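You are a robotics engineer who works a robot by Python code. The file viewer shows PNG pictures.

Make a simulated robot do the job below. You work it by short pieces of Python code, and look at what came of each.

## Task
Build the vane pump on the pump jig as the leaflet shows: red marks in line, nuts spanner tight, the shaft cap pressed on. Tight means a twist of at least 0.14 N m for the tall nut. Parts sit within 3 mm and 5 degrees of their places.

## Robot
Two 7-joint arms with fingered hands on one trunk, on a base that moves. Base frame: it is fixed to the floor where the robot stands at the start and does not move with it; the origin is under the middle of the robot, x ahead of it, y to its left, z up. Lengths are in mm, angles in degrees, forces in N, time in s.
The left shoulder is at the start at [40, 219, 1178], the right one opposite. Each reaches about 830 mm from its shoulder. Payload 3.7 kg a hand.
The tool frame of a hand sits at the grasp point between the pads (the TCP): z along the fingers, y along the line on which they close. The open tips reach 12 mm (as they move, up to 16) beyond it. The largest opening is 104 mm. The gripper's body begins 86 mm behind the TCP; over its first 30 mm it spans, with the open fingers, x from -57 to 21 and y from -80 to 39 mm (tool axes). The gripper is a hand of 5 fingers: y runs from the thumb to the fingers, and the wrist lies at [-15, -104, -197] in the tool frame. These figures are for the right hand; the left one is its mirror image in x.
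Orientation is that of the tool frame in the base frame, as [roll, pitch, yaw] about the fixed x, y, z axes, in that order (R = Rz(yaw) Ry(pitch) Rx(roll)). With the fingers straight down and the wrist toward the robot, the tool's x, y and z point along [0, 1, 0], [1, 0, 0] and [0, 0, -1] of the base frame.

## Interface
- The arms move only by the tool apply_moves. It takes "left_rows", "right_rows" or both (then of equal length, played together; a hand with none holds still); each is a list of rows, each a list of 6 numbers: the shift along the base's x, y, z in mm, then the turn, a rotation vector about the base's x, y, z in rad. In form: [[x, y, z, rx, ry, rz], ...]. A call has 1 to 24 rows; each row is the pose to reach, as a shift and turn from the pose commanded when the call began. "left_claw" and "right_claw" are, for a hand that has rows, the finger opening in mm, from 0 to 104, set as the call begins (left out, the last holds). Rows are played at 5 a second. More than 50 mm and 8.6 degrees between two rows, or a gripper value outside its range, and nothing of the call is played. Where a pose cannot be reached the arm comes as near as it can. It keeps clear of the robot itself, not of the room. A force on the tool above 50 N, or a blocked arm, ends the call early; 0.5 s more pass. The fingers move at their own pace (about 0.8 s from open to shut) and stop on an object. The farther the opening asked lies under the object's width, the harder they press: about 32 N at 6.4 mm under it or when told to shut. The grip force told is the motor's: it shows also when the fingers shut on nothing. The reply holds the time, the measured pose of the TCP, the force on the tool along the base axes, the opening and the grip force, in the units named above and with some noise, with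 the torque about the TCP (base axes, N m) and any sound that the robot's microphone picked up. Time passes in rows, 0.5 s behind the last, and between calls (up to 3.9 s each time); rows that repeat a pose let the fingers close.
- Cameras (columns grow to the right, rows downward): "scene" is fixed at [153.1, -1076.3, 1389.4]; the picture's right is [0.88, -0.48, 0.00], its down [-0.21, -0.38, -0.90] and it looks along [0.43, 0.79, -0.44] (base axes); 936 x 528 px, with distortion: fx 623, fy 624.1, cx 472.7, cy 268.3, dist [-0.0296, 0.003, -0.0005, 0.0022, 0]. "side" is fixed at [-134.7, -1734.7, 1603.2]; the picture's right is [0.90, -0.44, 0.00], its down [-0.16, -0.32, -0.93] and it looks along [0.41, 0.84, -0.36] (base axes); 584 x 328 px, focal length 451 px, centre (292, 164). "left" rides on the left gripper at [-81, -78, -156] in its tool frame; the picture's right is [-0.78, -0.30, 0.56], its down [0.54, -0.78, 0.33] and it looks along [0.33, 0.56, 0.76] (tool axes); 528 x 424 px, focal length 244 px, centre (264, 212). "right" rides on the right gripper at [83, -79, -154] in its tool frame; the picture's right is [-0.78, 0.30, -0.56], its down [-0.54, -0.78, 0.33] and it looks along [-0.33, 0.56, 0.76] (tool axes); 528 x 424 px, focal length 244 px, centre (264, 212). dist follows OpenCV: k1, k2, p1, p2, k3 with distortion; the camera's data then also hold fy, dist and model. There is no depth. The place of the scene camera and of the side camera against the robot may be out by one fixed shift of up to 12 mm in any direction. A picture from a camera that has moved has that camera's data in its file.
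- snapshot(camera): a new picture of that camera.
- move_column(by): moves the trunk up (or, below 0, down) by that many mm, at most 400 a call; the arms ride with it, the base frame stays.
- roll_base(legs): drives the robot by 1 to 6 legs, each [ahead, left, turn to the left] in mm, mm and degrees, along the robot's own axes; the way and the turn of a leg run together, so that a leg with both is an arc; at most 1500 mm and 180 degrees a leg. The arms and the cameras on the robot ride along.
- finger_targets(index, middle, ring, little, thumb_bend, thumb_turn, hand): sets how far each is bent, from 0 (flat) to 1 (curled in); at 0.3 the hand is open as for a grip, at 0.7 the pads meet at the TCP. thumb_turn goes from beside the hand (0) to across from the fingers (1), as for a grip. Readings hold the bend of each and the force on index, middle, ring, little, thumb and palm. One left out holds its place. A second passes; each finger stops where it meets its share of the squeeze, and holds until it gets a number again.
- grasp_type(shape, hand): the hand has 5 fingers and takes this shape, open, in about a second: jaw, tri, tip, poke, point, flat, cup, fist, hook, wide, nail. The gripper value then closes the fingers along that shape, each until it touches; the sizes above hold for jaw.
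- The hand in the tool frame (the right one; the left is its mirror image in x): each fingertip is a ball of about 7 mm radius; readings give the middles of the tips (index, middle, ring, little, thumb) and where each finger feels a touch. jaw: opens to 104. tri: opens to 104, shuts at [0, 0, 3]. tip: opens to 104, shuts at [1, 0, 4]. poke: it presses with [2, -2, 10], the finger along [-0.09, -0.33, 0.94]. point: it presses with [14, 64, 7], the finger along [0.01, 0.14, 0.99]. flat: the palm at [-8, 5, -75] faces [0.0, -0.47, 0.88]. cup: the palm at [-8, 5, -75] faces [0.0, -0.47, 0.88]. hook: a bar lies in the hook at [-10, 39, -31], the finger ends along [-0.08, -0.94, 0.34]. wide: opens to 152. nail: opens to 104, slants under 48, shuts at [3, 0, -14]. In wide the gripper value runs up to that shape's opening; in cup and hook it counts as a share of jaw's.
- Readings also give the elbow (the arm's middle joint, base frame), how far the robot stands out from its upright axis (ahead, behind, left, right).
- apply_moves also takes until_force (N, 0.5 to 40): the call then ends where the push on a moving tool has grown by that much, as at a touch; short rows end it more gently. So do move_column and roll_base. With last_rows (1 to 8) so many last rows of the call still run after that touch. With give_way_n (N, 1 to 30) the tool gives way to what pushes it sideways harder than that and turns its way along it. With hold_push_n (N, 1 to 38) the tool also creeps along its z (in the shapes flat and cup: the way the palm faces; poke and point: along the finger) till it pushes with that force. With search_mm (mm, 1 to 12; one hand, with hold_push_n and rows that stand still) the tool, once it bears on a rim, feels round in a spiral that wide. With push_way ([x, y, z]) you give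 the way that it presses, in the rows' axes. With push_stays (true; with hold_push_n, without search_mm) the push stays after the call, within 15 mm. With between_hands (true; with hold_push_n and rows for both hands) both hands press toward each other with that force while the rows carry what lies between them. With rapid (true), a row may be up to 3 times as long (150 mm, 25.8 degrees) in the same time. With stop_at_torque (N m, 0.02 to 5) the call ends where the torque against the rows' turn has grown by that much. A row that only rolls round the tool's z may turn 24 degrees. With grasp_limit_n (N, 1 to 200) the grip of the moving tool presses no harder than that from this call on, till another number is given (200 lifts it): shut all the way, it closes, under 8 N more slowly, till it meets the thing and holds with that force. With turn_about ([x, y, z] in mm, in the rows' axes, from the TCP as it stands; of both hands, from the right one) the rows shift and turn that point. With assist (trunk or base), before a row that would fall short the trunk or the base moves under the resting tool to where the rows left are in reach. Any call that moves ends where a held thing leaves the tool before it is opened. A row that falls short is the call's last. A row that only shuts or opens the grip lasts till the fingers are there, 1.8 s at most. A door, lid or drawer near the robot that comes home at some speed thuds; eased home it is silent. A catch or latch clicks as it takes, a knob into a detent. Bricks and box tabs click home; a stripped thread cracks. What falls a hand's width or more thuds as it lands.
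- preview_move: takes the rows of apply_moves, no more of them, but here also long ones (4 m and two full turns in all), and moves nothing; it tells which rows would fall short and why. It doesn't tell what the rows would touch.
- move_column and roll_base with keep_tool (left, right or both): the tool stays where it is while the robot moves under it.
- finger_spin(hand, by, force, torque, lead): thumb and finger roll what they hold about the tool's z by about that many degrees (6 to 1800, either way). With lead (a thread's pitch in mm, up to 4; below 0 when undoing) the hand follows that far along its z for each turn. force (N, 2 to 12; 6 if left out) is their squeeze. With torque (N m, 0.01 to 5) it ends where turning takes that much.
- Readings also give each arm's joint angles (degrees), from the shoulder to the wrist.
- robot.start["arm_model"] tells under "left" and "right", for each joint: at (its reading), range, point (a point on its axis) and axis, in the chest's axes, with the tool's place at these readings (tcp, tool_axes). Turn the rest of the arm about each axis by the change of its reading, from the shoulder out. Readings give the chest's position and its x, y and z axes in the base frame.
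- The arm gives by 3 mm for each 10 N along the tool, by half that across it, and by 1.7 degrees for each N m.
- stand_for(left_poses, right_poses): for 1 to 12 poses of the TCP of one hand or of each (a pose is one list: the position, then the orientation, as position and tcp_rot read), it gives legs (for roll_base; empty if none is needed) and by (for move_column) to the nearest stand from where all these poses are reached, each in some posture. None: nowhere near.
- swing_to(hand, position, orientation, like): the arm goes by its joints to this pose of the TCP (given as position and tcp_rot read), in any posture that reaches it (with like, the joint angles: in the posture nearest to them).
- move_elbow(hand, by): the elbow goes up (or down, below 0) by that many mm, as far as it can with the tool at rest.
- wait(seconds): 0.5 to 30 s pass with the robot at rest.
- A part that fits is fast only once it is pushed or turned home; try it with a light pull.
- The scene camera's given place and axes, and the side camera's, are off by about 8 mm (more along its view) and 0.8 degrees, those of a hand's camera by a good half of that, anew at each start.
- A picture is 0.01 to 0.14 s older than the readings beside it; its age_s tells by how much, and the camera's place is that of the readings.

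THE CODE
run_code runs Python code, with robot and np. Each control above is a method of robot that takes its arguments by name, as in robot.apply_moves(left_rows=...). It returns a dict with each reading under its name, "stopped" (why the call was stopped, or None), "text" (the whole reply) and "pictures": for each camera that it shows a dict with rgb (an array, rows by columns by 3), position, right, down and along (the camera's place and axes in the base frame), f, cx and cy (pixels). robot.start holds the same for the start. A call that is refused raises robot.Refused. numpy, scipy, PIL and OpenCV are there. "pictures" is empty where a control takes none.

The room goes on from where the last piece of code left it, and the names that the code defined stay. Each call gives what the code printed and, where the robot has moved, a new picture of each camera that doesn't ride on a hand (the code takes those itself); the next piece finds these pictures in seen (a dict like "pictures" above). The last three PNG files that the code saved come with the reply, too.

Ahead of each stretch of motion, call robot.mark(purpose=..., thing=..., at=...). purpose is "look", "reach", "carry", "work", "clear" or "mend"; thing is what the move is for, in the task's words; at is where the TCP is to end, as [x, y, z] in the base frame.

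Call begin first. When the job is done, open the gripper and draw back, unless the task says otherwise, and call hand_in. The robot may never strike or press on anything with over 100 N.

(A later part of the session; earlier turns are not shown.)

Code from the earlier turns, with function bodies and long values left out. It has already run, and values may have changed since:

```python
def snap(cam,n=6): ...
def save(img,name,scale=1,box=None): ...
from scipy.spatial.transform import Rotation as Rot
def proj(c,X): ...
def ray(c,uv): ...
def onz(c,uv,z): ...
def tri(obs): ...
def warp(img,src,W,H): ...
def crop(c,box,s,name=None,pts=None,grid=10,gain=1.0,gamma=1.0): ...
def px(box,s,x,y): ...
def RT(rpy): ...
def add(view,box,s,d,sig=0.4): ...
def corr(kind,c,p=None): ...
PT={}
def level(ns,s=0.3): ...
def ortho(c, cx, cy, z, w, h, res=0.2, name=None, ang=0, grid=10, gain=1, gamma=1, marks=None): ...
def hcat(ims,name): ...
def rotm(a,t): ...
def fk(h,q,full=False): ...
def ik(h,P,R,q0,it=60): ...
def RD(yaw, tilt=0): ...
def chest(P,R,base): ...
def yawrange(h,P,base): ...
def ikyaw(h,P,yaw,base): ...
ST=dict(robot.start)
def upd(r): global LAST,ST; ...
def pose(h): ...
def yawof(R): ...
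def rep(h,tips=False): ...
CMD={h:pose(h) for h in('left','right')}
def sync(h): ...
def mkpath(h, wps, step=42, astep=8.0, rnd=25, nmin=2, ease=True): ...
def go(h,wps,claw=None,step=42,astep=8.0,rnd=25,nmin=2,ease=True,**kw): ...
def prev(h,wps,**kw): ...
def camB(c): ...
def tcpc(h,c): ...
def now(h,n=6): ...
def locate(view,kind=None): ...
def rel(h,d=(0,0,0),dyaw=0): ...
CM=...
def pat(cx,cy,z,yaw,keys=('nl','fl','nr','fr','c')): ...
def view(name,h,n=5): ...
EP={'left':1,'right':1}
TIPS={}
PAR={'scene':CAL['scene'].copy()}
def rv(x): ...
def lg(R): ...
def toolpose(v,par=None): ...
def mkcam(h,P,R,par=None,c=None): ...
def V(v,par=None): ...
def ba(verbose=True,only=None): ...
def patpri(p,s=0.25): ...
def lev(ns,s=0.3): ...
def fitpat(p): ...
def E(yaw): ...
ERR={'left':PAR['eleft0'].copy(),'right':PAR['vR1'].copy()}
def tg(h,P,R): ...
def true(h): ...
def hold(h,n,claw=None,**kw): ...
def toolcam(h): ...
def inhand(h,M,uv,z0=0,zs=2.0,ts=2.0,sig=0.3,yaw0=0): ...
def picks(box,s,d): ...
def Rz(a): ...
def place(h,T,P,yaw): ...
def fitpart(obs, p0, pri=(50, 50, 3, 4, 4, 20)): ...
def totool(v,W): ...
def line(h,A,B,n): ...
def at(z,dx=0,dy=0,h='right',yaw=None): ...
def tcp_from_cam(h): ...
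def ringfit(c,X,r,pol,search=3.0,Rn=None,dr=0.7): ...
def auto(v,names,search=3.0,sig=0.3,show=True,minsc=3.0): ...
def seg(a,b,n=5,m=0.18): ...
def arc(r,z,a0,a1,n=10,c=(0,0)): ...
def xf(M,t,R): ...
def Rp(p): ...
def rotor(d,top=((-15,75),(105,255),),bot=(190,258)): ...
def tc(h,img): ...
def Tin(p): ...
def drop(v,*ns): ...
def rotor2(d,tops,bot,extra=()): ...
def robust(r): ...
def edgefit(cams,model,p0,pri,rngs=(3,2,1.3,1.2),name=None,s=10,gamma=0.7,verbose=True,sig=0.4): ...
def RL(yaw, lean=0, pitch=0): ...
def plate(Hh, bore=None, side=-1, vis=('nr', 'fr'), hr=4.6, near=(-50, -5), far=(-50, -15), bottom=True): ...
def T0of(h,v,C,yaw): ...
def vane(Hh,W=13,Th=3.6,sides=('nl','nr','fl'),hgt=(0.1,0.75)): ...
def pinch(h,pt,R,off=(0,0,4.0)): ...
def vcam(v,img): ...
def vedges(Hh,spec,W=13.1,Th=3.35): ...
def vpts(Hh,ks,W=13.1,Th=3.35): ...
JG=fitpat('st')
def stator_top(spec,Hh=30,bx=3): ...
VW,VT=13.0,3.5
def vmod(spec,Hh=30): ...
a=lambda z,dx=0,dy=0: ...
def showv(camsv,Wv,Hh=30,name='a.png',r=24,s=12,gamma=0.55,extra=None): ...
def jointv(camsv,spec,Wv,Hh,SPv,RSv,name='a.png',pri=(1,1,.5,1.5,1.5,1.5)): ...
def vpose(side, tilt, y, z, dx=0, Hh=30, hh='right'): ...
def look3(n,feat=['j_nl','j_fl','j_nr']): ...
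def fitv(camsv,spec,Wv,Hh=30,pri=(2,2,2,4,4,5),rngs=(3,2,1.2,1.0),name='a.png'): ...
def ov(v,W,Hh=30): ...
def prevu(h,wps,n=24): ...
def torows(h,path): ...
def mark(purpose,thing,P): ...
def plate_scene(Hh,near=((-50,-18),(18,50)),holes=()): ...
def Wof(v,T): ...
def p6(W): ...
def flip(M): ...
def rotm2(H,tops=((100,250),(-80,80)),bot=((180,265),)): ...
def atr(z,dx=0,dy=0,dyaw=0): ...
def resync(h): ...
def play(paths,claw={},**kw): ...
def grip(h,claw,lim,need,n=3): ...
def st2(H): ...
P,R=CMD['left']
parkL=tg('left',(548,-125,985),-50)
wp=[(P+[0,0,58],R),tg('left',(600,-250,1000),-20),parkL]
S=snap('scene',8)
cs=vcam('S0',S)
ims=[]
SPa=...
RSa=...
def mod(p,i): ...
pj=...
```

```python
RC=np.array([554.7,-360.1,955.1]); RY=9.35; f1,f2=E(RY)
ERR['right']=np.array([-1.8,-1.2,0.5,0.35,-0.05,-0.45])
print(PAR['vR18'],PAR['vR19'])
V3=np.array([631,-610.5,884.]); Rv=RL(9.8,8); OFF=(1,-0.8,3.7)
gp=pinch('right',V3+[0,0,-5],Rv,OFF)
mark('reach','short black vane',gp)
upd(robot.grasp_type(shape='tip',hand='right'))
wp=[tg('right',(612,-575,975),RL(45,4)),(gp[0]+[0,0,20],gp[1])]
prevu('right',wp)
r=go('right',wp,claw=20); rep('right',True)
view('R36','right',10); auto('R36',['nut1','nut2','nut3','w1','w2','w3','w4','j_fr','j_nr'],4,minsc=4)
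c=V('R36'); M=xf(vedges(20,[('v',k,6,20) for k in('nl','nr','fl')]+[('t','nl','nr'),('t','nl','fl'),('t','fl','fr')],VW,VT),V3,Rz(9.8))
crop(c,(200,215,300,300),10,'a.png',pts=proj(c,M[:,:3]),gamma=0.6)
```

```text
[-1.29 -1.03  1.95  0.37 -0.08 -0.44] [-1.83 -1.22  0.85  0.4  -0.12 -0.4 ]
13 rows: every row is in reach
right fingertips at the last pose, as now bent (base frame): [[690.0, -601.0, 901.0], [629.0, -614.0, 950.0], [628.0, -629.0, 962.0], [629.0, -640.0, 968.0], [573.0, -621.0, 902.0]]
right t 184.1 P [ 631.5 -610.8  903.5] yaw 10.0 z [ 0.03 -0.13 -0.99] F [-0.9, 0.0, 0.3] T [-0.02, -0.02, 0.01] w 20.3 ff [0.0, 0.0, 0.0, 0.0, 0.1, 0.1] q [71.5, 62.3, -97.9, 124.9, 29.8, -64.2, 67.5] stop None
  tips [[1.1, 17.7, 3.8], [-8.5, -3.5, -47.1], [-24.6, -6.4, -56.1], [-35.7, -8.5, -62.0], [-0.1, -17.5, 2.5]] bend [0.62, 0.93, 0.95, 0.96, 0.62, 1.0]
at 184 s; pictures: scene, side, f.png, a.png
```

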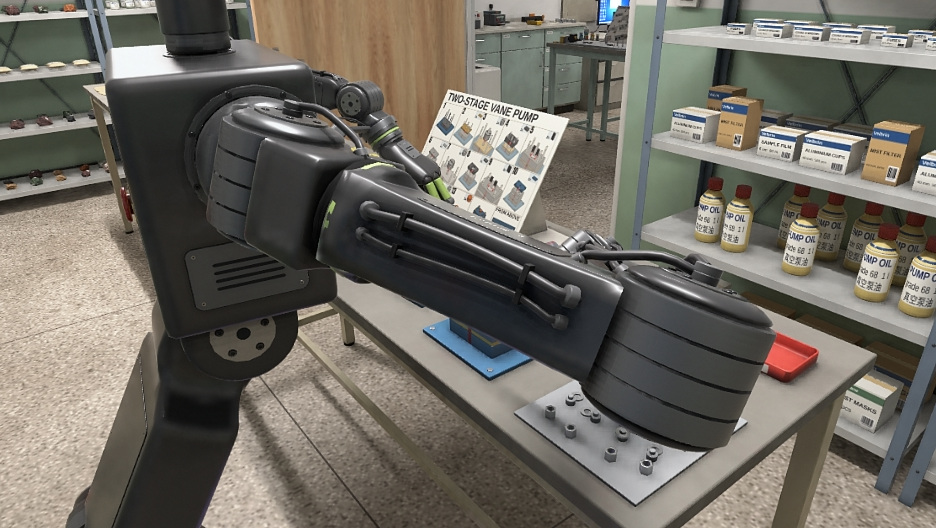

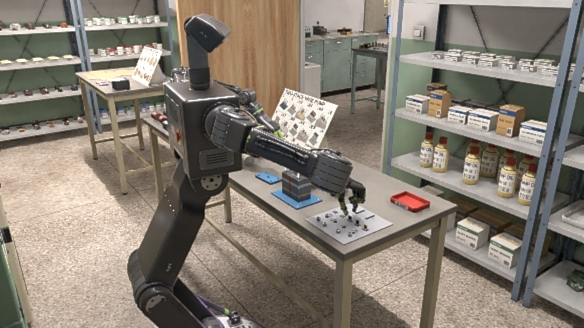

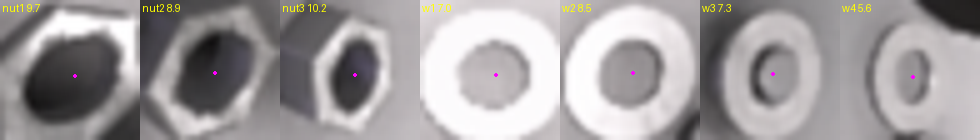

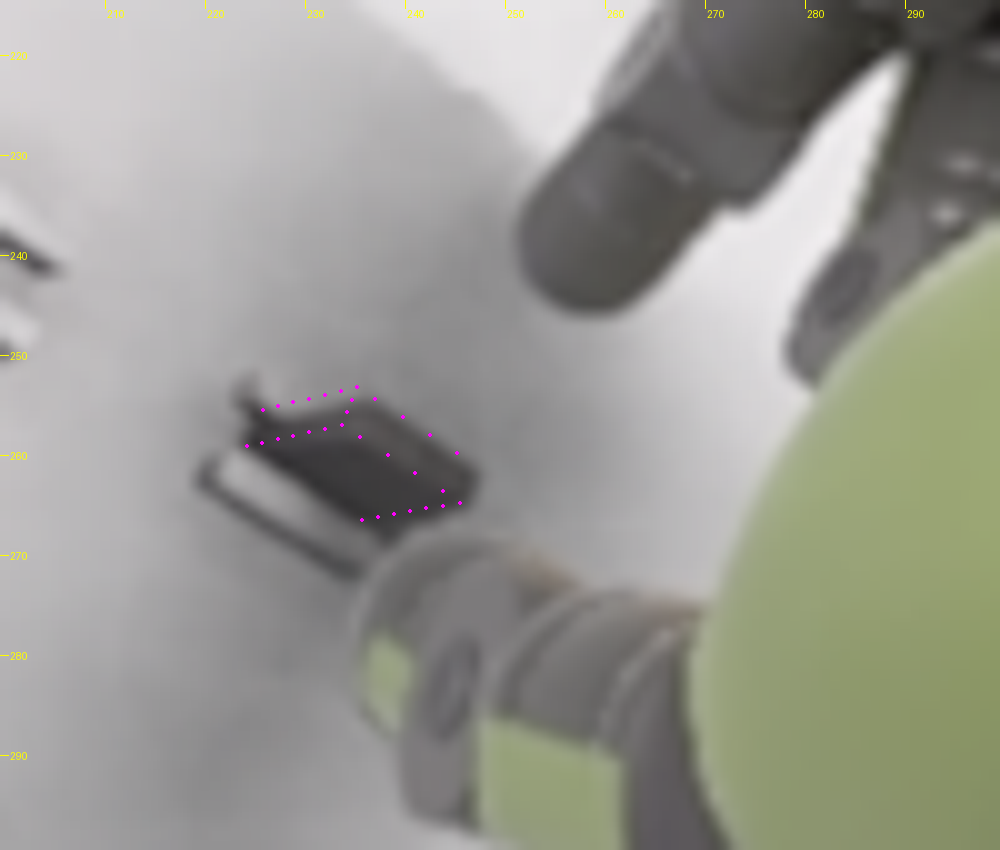

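```python
drop('R36','nut1','nut2','nut3','w4','w3'); ba(False); print(PAR['vR36']); ERR['right']=PAR['vR36'].copy()
sp=[('v','nr',8,19),('v','fl',8,19),('t','fl','fr'),('t','nr','fr')]
q=edgefit([V('R36')],lambda p,i:xf(vedges(20,sp,VW,VT),p[:3],Rz(p[3])),[V3[0]-.7,V3[1]-1,884,9.8],[2,2,.4,1.5],name='b.png',s=16,gamma=1.0,rngs=(2.5,1.5,1.2))
V3=q[:3]; gp=pinch('right',V3+[0,0,-5],Rv,(0.7,0,3.6))
if np.linalg.norm(V3-[631,-610.5,884])<3:
    r=go('right',[gp],nmin=3); rep('right')
    ok=grip('right',0,6,4)
    mark('carry','short black vane',RC+[0,-14,20])
    P,R=CMD['right']
    r=play({'right':[(P+[0,0,z],R) for z in (3,10,25,40)]}); rep('right',True); print(ST['right_touch'])
    view('R37','right',10); PAR['vR37']=ERR['right'].copy()
    T=totool('R37',(V3+[0,0,40],Rz(q[3]))); showv([V('R37')],Wof('R37',T),20,r=28,s=16)
```

```text
[-2.16 -0.21  0.65  0.43  0.   -0.34]
edgefit [ 630.67 -610.85  883.99    9.42] 
   sd [0.28 0.28 0.39 1.08] rms px 0.22
right t 185.0 P [ 630.6 -613.8  881.8] yaw 9.9 z [ 0.03 -0.13 -0.99] F [0.2, 0.6, -0.2] T [-0.01, -0.01, -0.02] w 20.3 ff [0.0, 0.1, 0.1, 0.1, 0.0, 0.1] q [68.6, 61.7, -98.5, 123.0, 26.4, -62.3, 68.9] stop None
right t 186.3 P [ 630.8 -613.7  882.1] yaw 10.0 z [ 0.03 -0.13 -0.99] F [-0.1, -0.9, 0.0] T [0.01, -0.04, 0.02] w 1.1 ff [4.8, 0.1, 0.0, 0.0, 4.1, 0.0] q [68.6, 61.7, -98.5, 123.1, 26.4, -62.3, 68.9] stop None
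  tips [[1.9, 5.9, 3.5], [-9.2, -4.1, -49.2], [-24.4, -7.6, -57.0], [-36.2, -8.0, -63.0], [-0.1, -8.9, 3.4]] bend [0.7, 0.94, 0.96, 0.97, 0.69, 1.0]
right t 187.6 P [ 630.6 -611.8  922.4] yaw 10.0 z [ 0.03 -0.13 -0.99] F [0.4, 0.7, -1.1] T [0.0, 0.01, 0.0] w 0.0 ff [5.4, 0.0, 0.0, 0.1, 5.5, 0.1] q [72.8, 63.6, -95.6, 126.9, 33.0, -65.9, 65.5] stop None
  tips [[1.4, 6.3, 3.7], [-9.3, -2.6, -57.8], [-24.9, -6.0, -65.8], [-36.4, -6.8, -70.0], [-0.3, -8.0, 3.1]] bend [0.69, 1.0, 1.0, 1.0, 0.7, 1.0]
[[0.8, 0.8, 3.4], None, None, None, [0.2, -2.9, 2.8]]
at 188 s; pictures: scene, side, b.png, a.png
```

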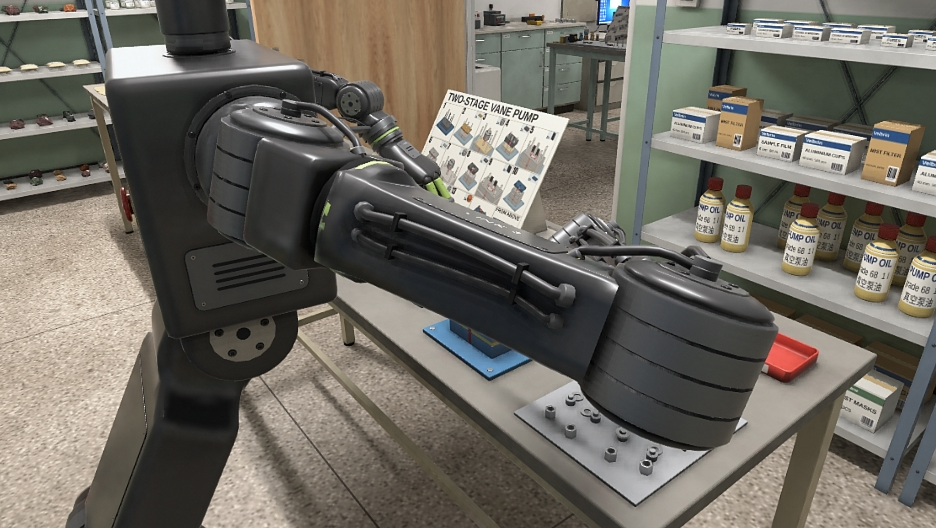

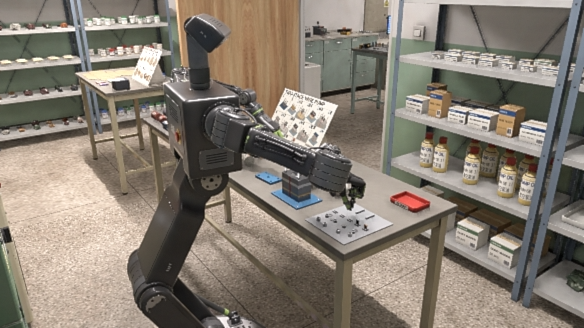

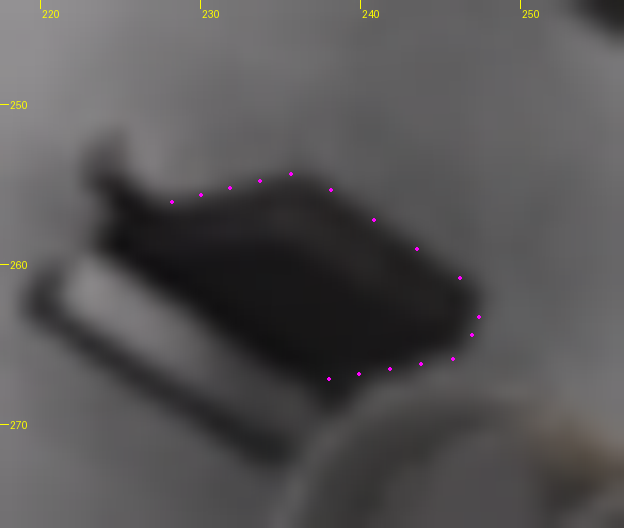

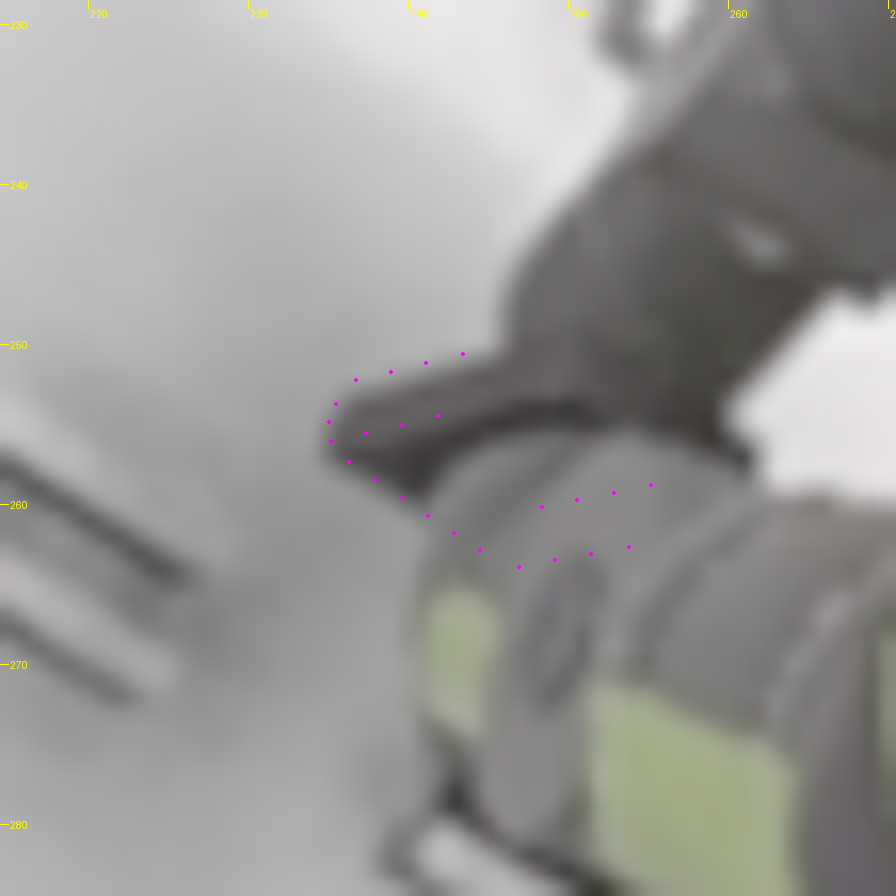

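```python
tp=TIPS['R37']; nrm=tp[0]-tp[4]; nrm/=np.linalg.norm(nrm); mid=(tp[0]+tp[4])/2; print(nrm,mid)
def align(T,nrm,mid,w=0.7):
    a=np.cross(T[1][:,0],nrm)*w; Rn=Rot.from_rotvec(a).as_matrix(); c=T[0]+T[1]@[0,0,-5]
    c2=c+nrm*((mid-c)@nrm); return c2-Rn@T[1]@[0,0,-5],Rn@T[1]
T=align(T,nrm,mid)
sp=[('v','fl',1,12),('v','nl',1,12),('b','nl','fl')]
def modv(p,i): return xf(np.vstack([vedges(20,sp,VW,VT),seg((-VT/2,6.5,-20),(-VT/2,0.5,-20),4,.15)]),p[:3],Rp(p))
q=edgefit([V('R37')],modv,p6(Wof('R37',T)),[.6,.6,.5,2,2,2.5],name='b.png',s=20,gamma=1.0,rngs=(1.5,1.2,1.0),sig=0.3)
T=totool('R37',(q[:3],Rp(q))); print(T)
ERR['right']=PAR['vR21'].copy()
hv=vpose(-1,8,1.5,4.5,Hh=20)
wp=[tg('right',(600,-500,1005),RL(9,6)),(hv[0]+[0,-10,38],hv[1]),hv]
rr=prevu('right',wp)
r=go('right',wp); rep('right',True)
def look3(n,m):
    view('R%d'%n,'right',10); view('L%d'%m,'left',10); S=snap('scene',10)
    auto('R%d'%n,['j_nl','j_fl','j_nr','st_nl','st_fl'],3,show=True,minsc=5); PAR['vL%d'%m]=PAR['vL48'].copy(); auto('L%d'%m,['j_nl','j_fl','j_nr','st_nl','st_fl'],3,minsc=5,show=False); ba(False); print(PAR['vR%d'%n],PAR['vL%d'%m])
    return [V('R%d'%n),V('L%d'%m),vcam('S0',S)],Wof('R%d'%n,T)
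camsv,Wv=look3(38,49); showv(camsv,Wv,20)
```

```text
[0.12 0.99 0.04] [ 0.55 -0.85  3.4 ]
edgefit [ 630.75 -610.72  924.19   -0.72    1.13   13.37] 
   sd [0.41 0.35 0.46 1.37 1.14 1.82] rms px 0.11
(array([ 0.08,  0.11, -1.56]), array([[ 0.06,  0.99, -0.13],
       [ 1.  , -0.06,  0.02],
       [ 0.01, -0.13, -0.99]]))
9 rows: every row is in reach
right fingertips at the last pose, as now bent (base frame): [[563.0, -372.0, 975.0], [552.0, -367.0, 1037.0], [549.0, -381.0, 1048.0], [550.0, -391.0, 1056.0], [549.0, -374.0, 976.0]]
right t 189.9 P [ 556.5 -373.   978.5] yaw 6.0 z [ 0.05 -0.26 -0.96] F [-0.2, 0.0, -0.3] T [-0.02, 0.01, 0.02] w 0.0 ff [5.4, 0.0, 0.0, 0.0, 5.5, 0.1] q [92.5, 5.8, -105.6, 122.9, 52.6, -103.2, 106.9] stop None
  tips [[2.2, 5.9, 4.2], [-9.3, -2.6, -57.8], [-25.0, -5.3, -65.2], [-36.4, -6.8, -70.0], [-0.3, -8.0, 3.1]] bend [0.7, 1.0, 1.0, 1.0, 0.7, 1.0]
[-1.1  -1.22  0.54  0.23 -0.03 -0.4 ] [-1.74 -0.03 -1.67 -0.28  0.14  0.01]
at 190 s; pictures: scene, side, b.png, f.png, a.png
```

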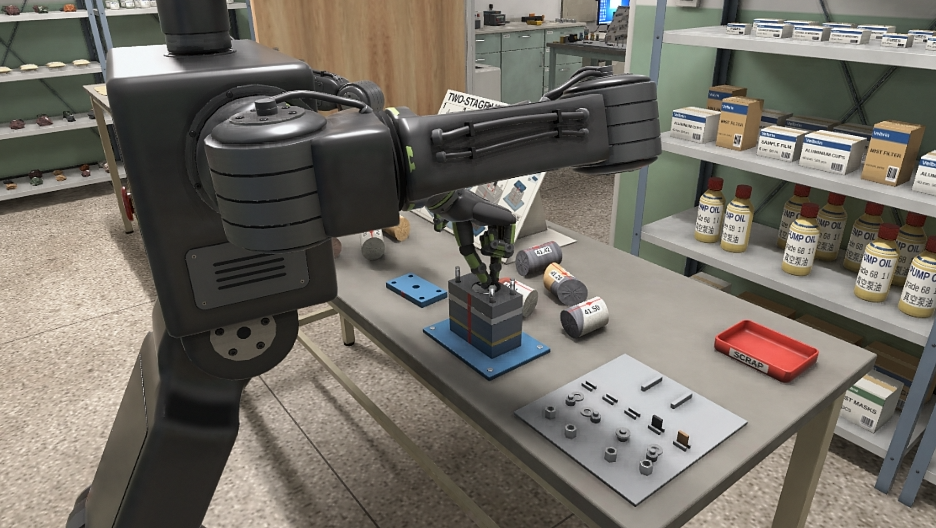

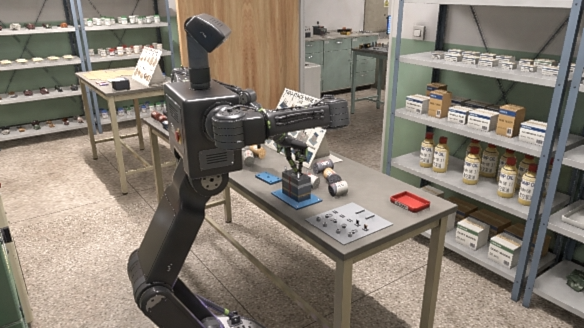

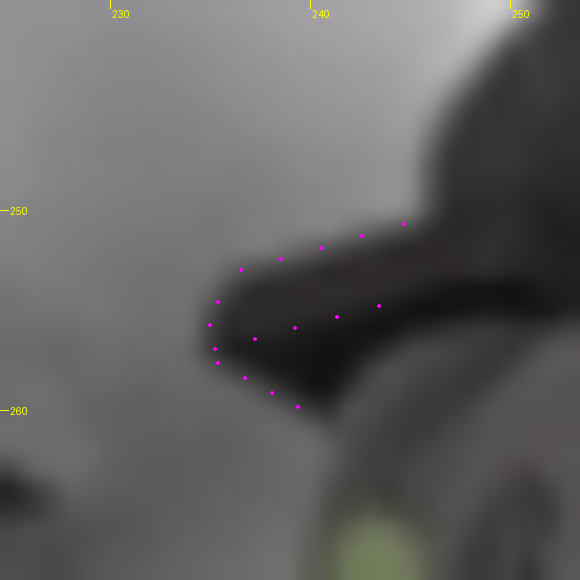

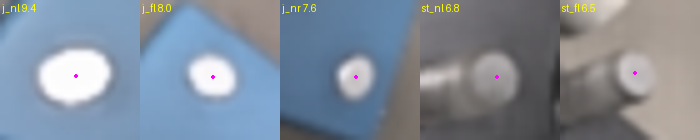

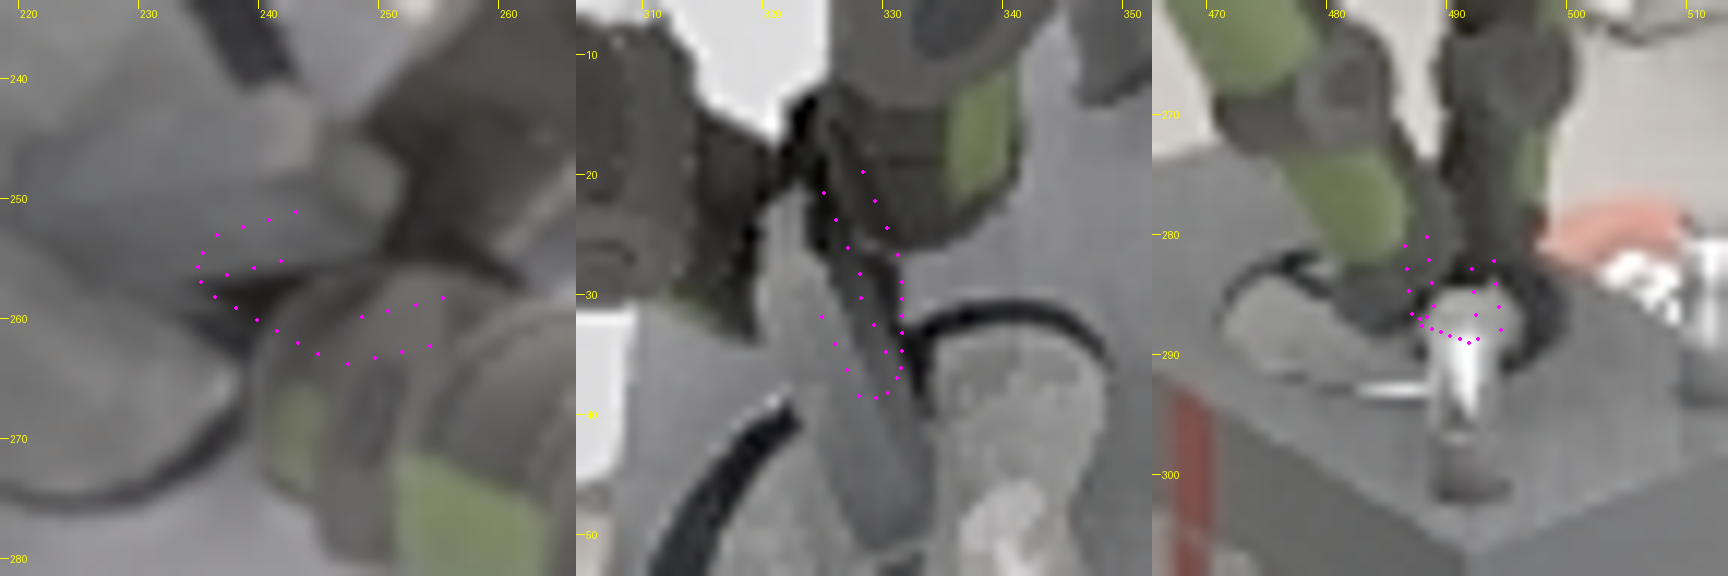

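```python
def jfit(camsv,VM,SPv,RSv,Wv,Hh,pri=(.6,.6,.5,1.5,1.5,2.5),name='a.png',side=-1):
    n=len(camsv)
    def mod(p,i):
        sh=p[6+3*i:9+3*i]
        return np.vstack([xf(VM[i],p[:3]+sh,Rp(p)),xf(stator_top(SPv[i]),pj[:3]+sh,Rz(pj[3])),xf(np.vstack(RSv[i]),pj[4:7]+sh,Rz(pj[7]))])
    p=edgefit(camsv,mod,p6(Wv)+[0]*(3*n),list(pri)+[.4]*(3*n),rngs=(1.5,1.2,1.0),gamma=0.9,sig=0.35)
    ims=[]
    for i,c in enumerate(camsv):
        m=proj(c,RC+side*12*f2+[0,0,6])[0].astype(int); ims.append(crop(c,(m[0]-26,m[1]-26,m[0]+26,m[1]+26),17,pts=proj(c,mod(p,i)[:,:3]),gamma=0.7))
    hcat(ims,name)
    for nm,yy in (('inner',-side*VW/2),('outer',side*VW/2)):
        d=p[:3]+Rp(p)@[0,yy,-Hh]-RC; print(nm,'corner X,Y,Z',np.round([d@f1,d@f2,d[2]],2))
    return p
VM=[np.vstack([seg((-VT/2,6.5,-20),(-VT/2,0.5,-20),4,.15)]),
    np.vstack([seg((-VT/2,-6,-20),(-VT/2,3,-20),5,.15)])]
SPv=[[('e',(-29,52.5),(29,52.5)),('e',(-29,50),(-29,-10)),('b',20,130),('b',190,240)],[('e',(-29,52.5),(29,52.5)),('e',(-29,50),(-29,-40)),('b',-10,110),('b',200,265)]]
RSv=[[arc(17.95,0,15,80,8),arc(17.95,0,100,130,4),arc(17.95,0,215,255,4),seg((2.26,7.62,0),(2.26,17.5,0),4),seg((-2.26,7.62,0),(-2.26,17.5,0),4),seg((-2.26,-9,0),(-2.26,-17.5,0),4)],
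     [arc(17.95,0,-10,75,10),arc(17.95,0,200,255,6),seg((2.26,7.62,0),(2.26,17.5,0),4),seg((-2.26,7.62,0),(-2.26,17.5,0),4),seg((-2.26,-9,0),(-2.26,-17.5,0),4)]]
q=jfit(camsv[:2],VM,SPv,RSv,Wv,20)
crop(camsv[0],(170,200,290,300),9,'b.png',gamma=0.7)
```

```text
edgefit [ 557.3  -372.25  980.13   -8.17   -0.33    9.02   -0.29    0.28   -0.05   -0.22    0.02    0.19] 
   sd [0.43 0.59 0.49 1.49 1.2  2.1  0.12 0.11 0.25 0.14 0.27 0.22] rms px 0.28
inner corner X,Y,Z [ 0.73 -8.82  4.3 ]
outer corner X,Y,Z [  0.65 -21.69   6.15]
at 190 s; pictures: a.png, b.png
```

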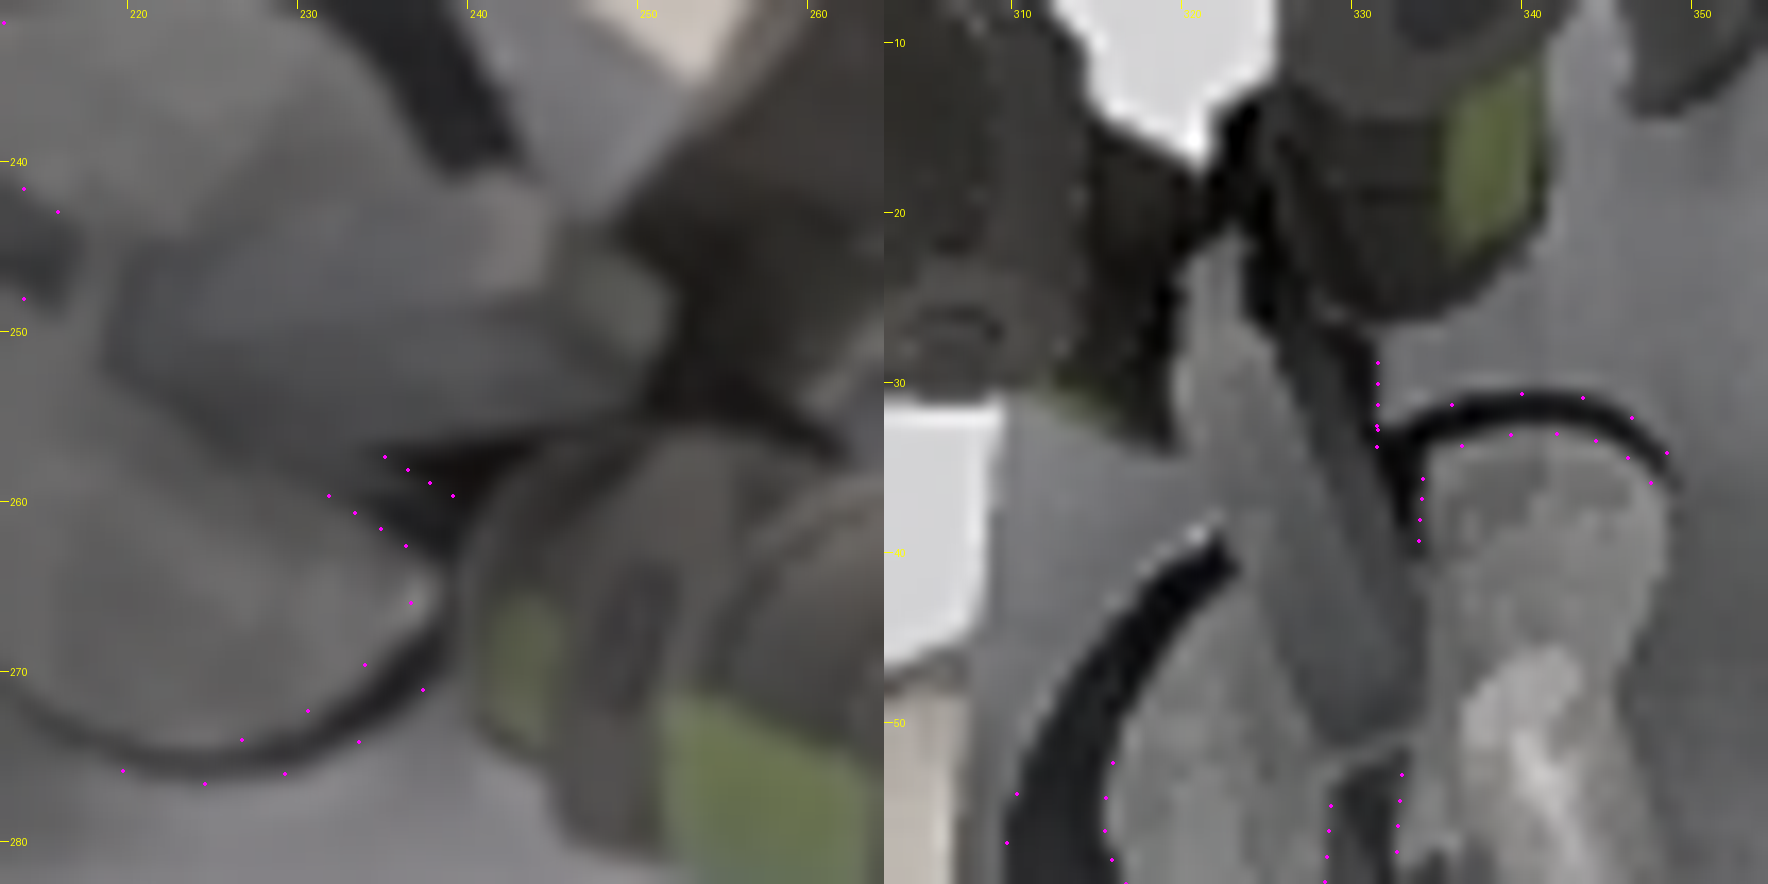

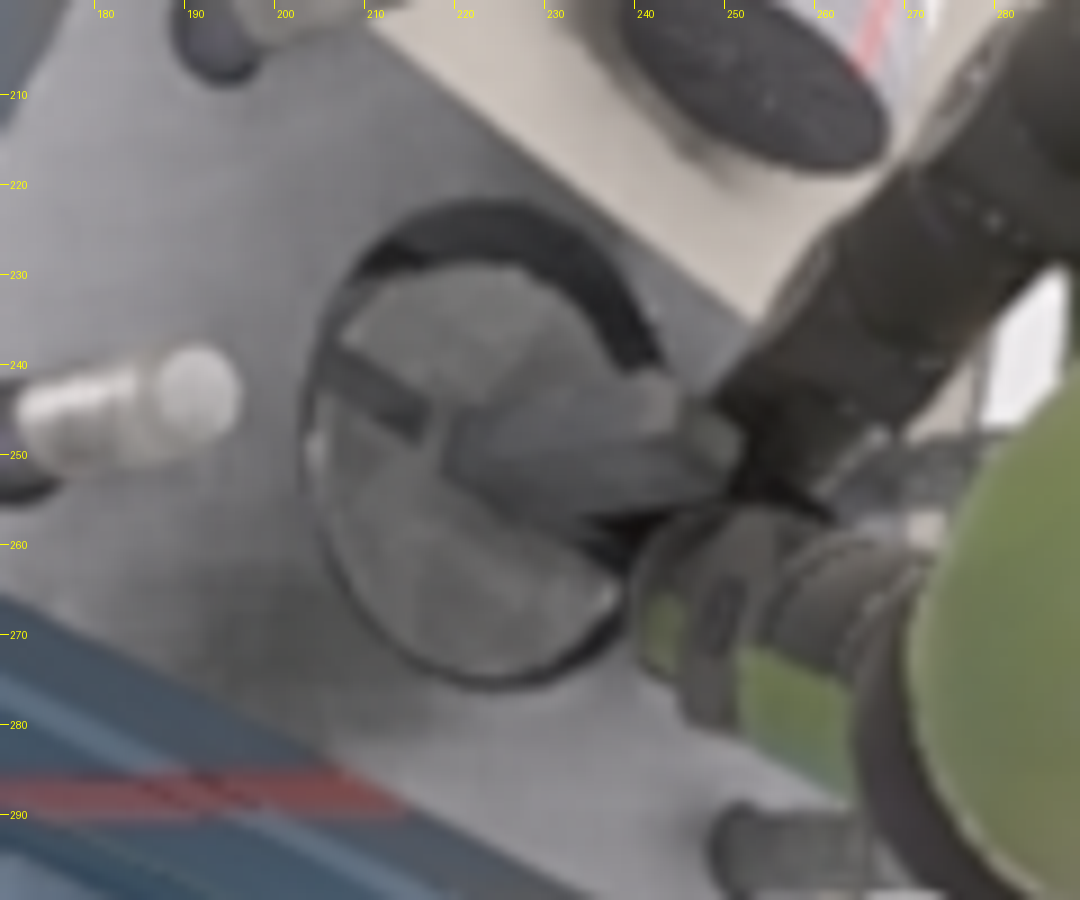

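```python
ERR['right']=PAR['vR38'].copy(); T=totool('R38',(q[:3],Rp(q)))
pth=[vpose(-1,t,y,z,Hh=20) for t,y,z in ((8,1.0,1.5),(8,0.8,-0.3),(7,0.7,-1.5),(5,0.6,-2.5),(3,0.6,-4),(1,0.7,-6.5),(0,0.8,-9))]
mark('work','short black vane',pth[-1])
r=play({'right':pth},until_force=3.5); rep('right',True); print(CMD['right'][0]-pth[-1][0],ST['right_touch'])
camsv,Wv=look3(39,50); showv(camsv,Wv,20); print(Wv[0]-RC)
```

```text
ENDED EARLY stopped in row 6 (right hand): the force on the tool changed by as much as was asked; the commanded pose now lies on the row's line, as far along as the tool got
right t 191.7 P [ 555.4 -372.7  972.8] yaw 6.5 z [ 0.04 -0.18 -0.98] F [-0.1, -0.9, -0.4] T [0.04, 0.03, 0.01] w 0.0 ff [5.9, 0.0, 0.0, 0.1, 6.0, 0.1] q [91.0, 9.5, -105.4, 125.3, 49.4, -99.6, 107.6] stop stopped in row 6 (right hand): the force on the tool changed by as much as was asked; the commanded pose now lies on the row's line, as far along as the tool got
  tips [[1.0, 6.3, 3.5], [-9.3, -2.6, -57.8], [-25.0, -5.3, -65.2], [-36.4, -6.8, -70.0], [-0.3, -8.0, 3.1]] bend [0.69, 1.0, 1.0, 1.0, 0.7, 1.0]
[-0.39  2.39  8.32] [[0.8, 2.6, 3.9], None, None, None, [-0.3, -1.9, 3.3]]
[-1.24 -0.98  0.46  3.88  0.5  -0.08] [-1.31  0.58 -1.77 -0.23  0.16  0.05]
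[  1.87 -12.01  19.21]
at 192 s; pictures: scene, side, f.png, a.png
```

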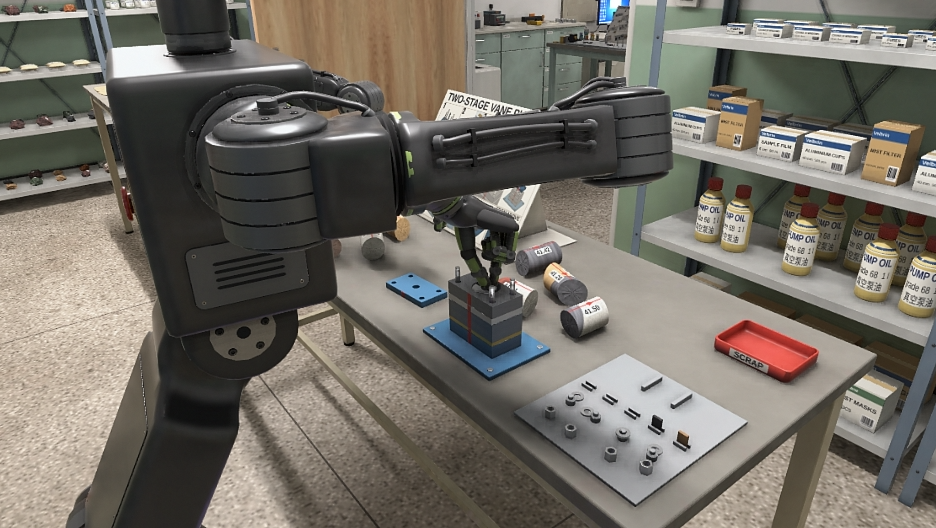

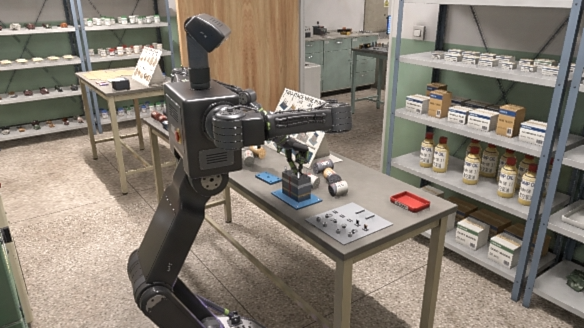

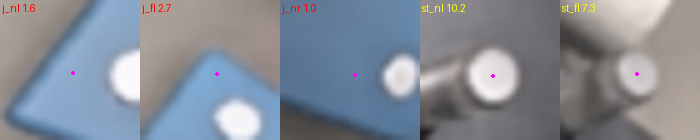

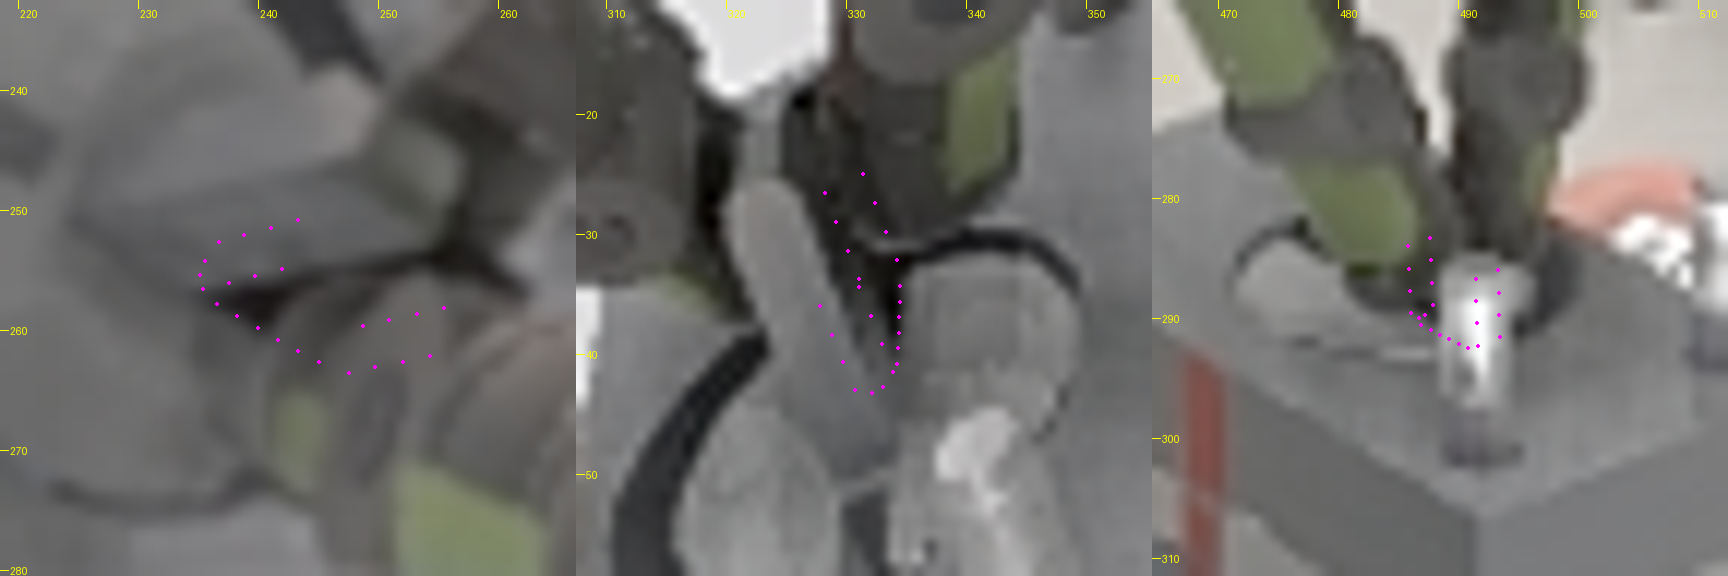

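```python
def refix(v,h,feat,search=4):
    resync(h); CM[v]=(CMD[h][0].copy(),CMD[h][1].copy(),EP[h]); PAR['v'+v]=ERR[h].copy(); auto(v,feat,search,minsc=5); ba(False); print(PAR['v'+v])
refix('R39','right',['j_nl','j_fl','j_nr','st_nl','st_fl'])
camsv[0]=V('R39'); camsv[1]=V('L50'); Wv=Wof('R39',T); print(np.array(p6(Wv)))
q=jfit(camsv[:2],[VM[0],VM[0][:1]],SPv,RSv,Wv,20)
ims=[]
for c in (V('L49'),V('L50')):
    ims.append(crop(c,(315,10,350,55),20,gamma=0.5))
hcat(ims,'b.png')
```

```text
[-0.78 -1.65  0.7   0.13 -0.03 -0.37]
[ 556.49 -372.09  974.42   -3.41   -0.11    9.69]
edgefit [ 556.39 -372.11  974.39   -3.49    0.11   10.17   -0.28    0.34    0.14   -0.24   -0.09    0.05] 
   sd [0.43 0.59 0.48 1.5  1.2  2.41 0.13 0.1  0.26 0.14 0.27 0.22] rms px 0.26
inner corner X,Y,Z [-0.4  -6.85 -1.07]
outer corner X,Y,Z [ -0.21 -19.83  -0.28]
at 192 s; pictures: f.png, a.png, b.png
```

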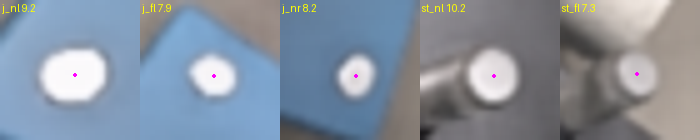

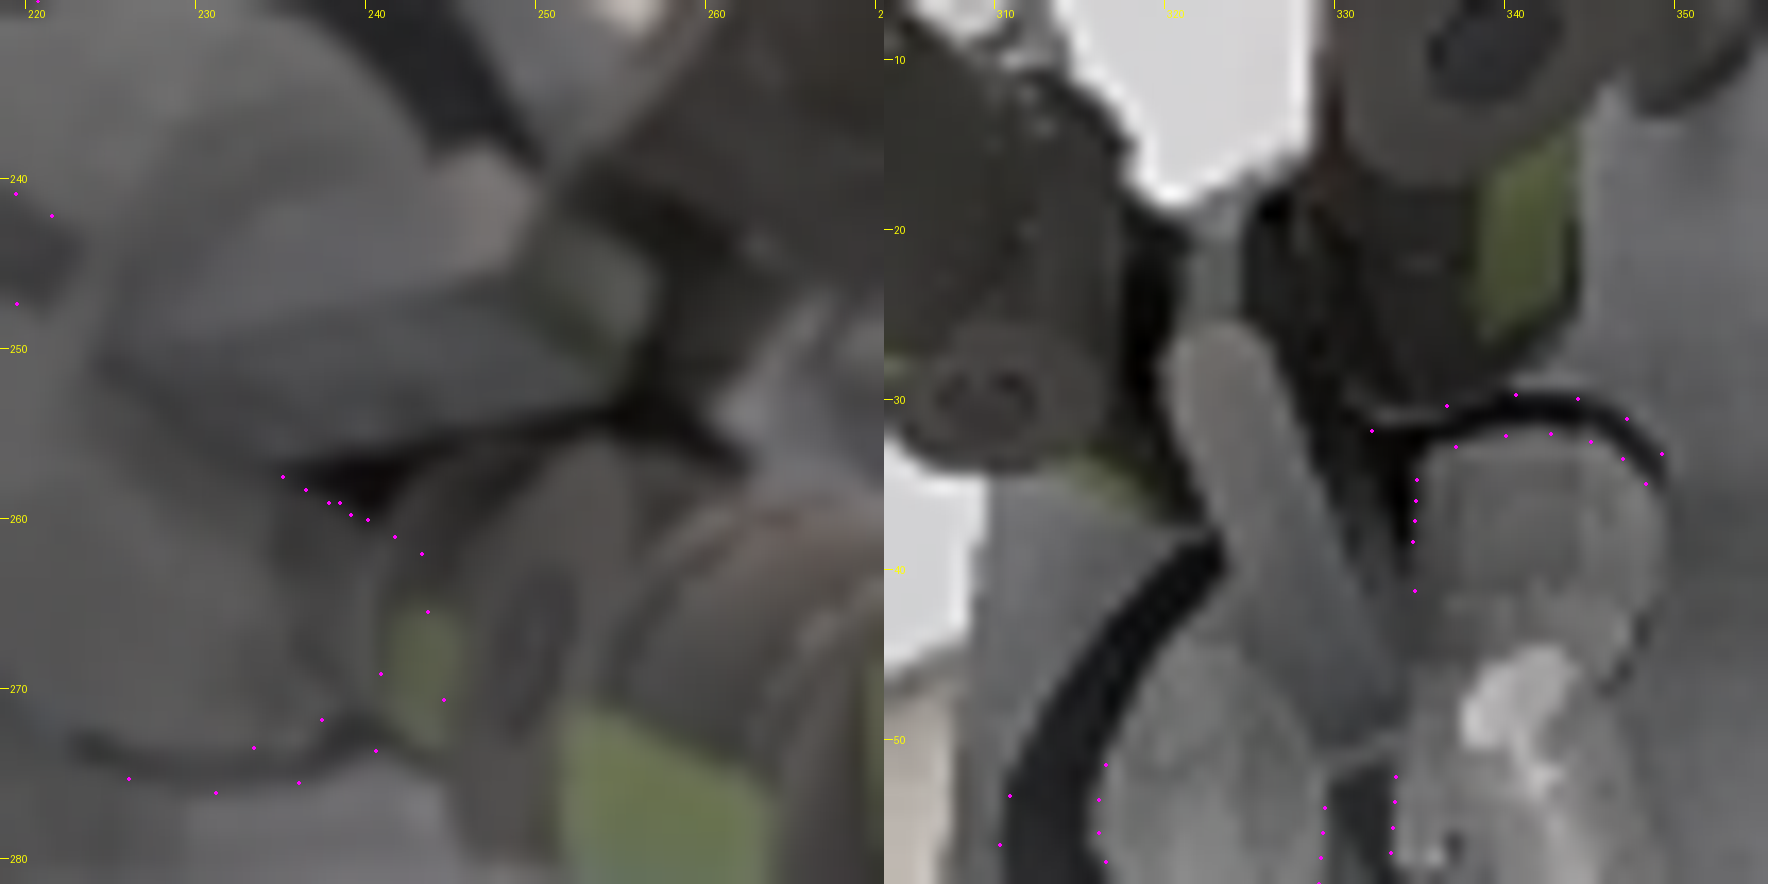

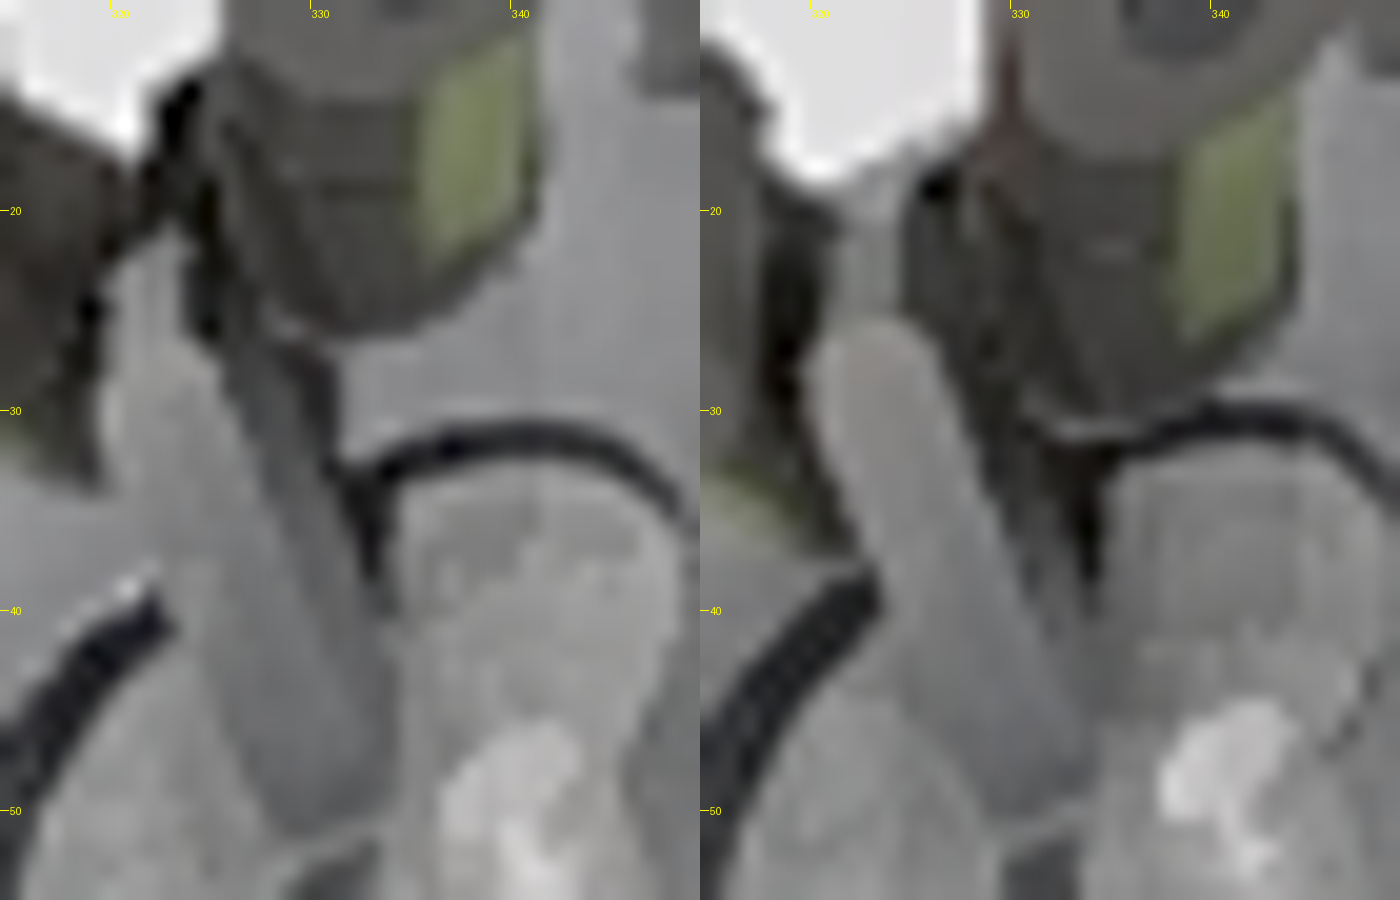

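```python
c=V('R39')
for uv in ((234.5,257.3),(241,261)):
    d=onz(c,uv,RC[2])-RC-np.array([-0.28,0.34,0]); print(np.round([d@f1,d@f2],2))
ims=[]
for v in ('R38','R39'):
    c=V(v); C=RC+[-0.28,0.34,0]
    mk=[C+a*f1+b*f2 for a,b in ((2.26,-7.62),(-2.26,-7.62),(-2.26,-17.8),(2.26,7.62),(-2.26,7.62),(-3.14,-5.16),(-3.14,5.16))]
    ims.append(ortho(c,C[0],C[1],955.1,50,44,0.055,ang=RY,gamma=0.6,marks=[m[:2] for m in mk]))
hcat(ims,'a.png')
b=(225,245,265,275); hcat([crop(V(v),b,22,gamma=0.6) for v in('R38','R39')],'b.png')
```

```text
[-2.63 -6.54]
[ -2.4  -13.62]
at 192 s; pictures: a.png, b.png
```

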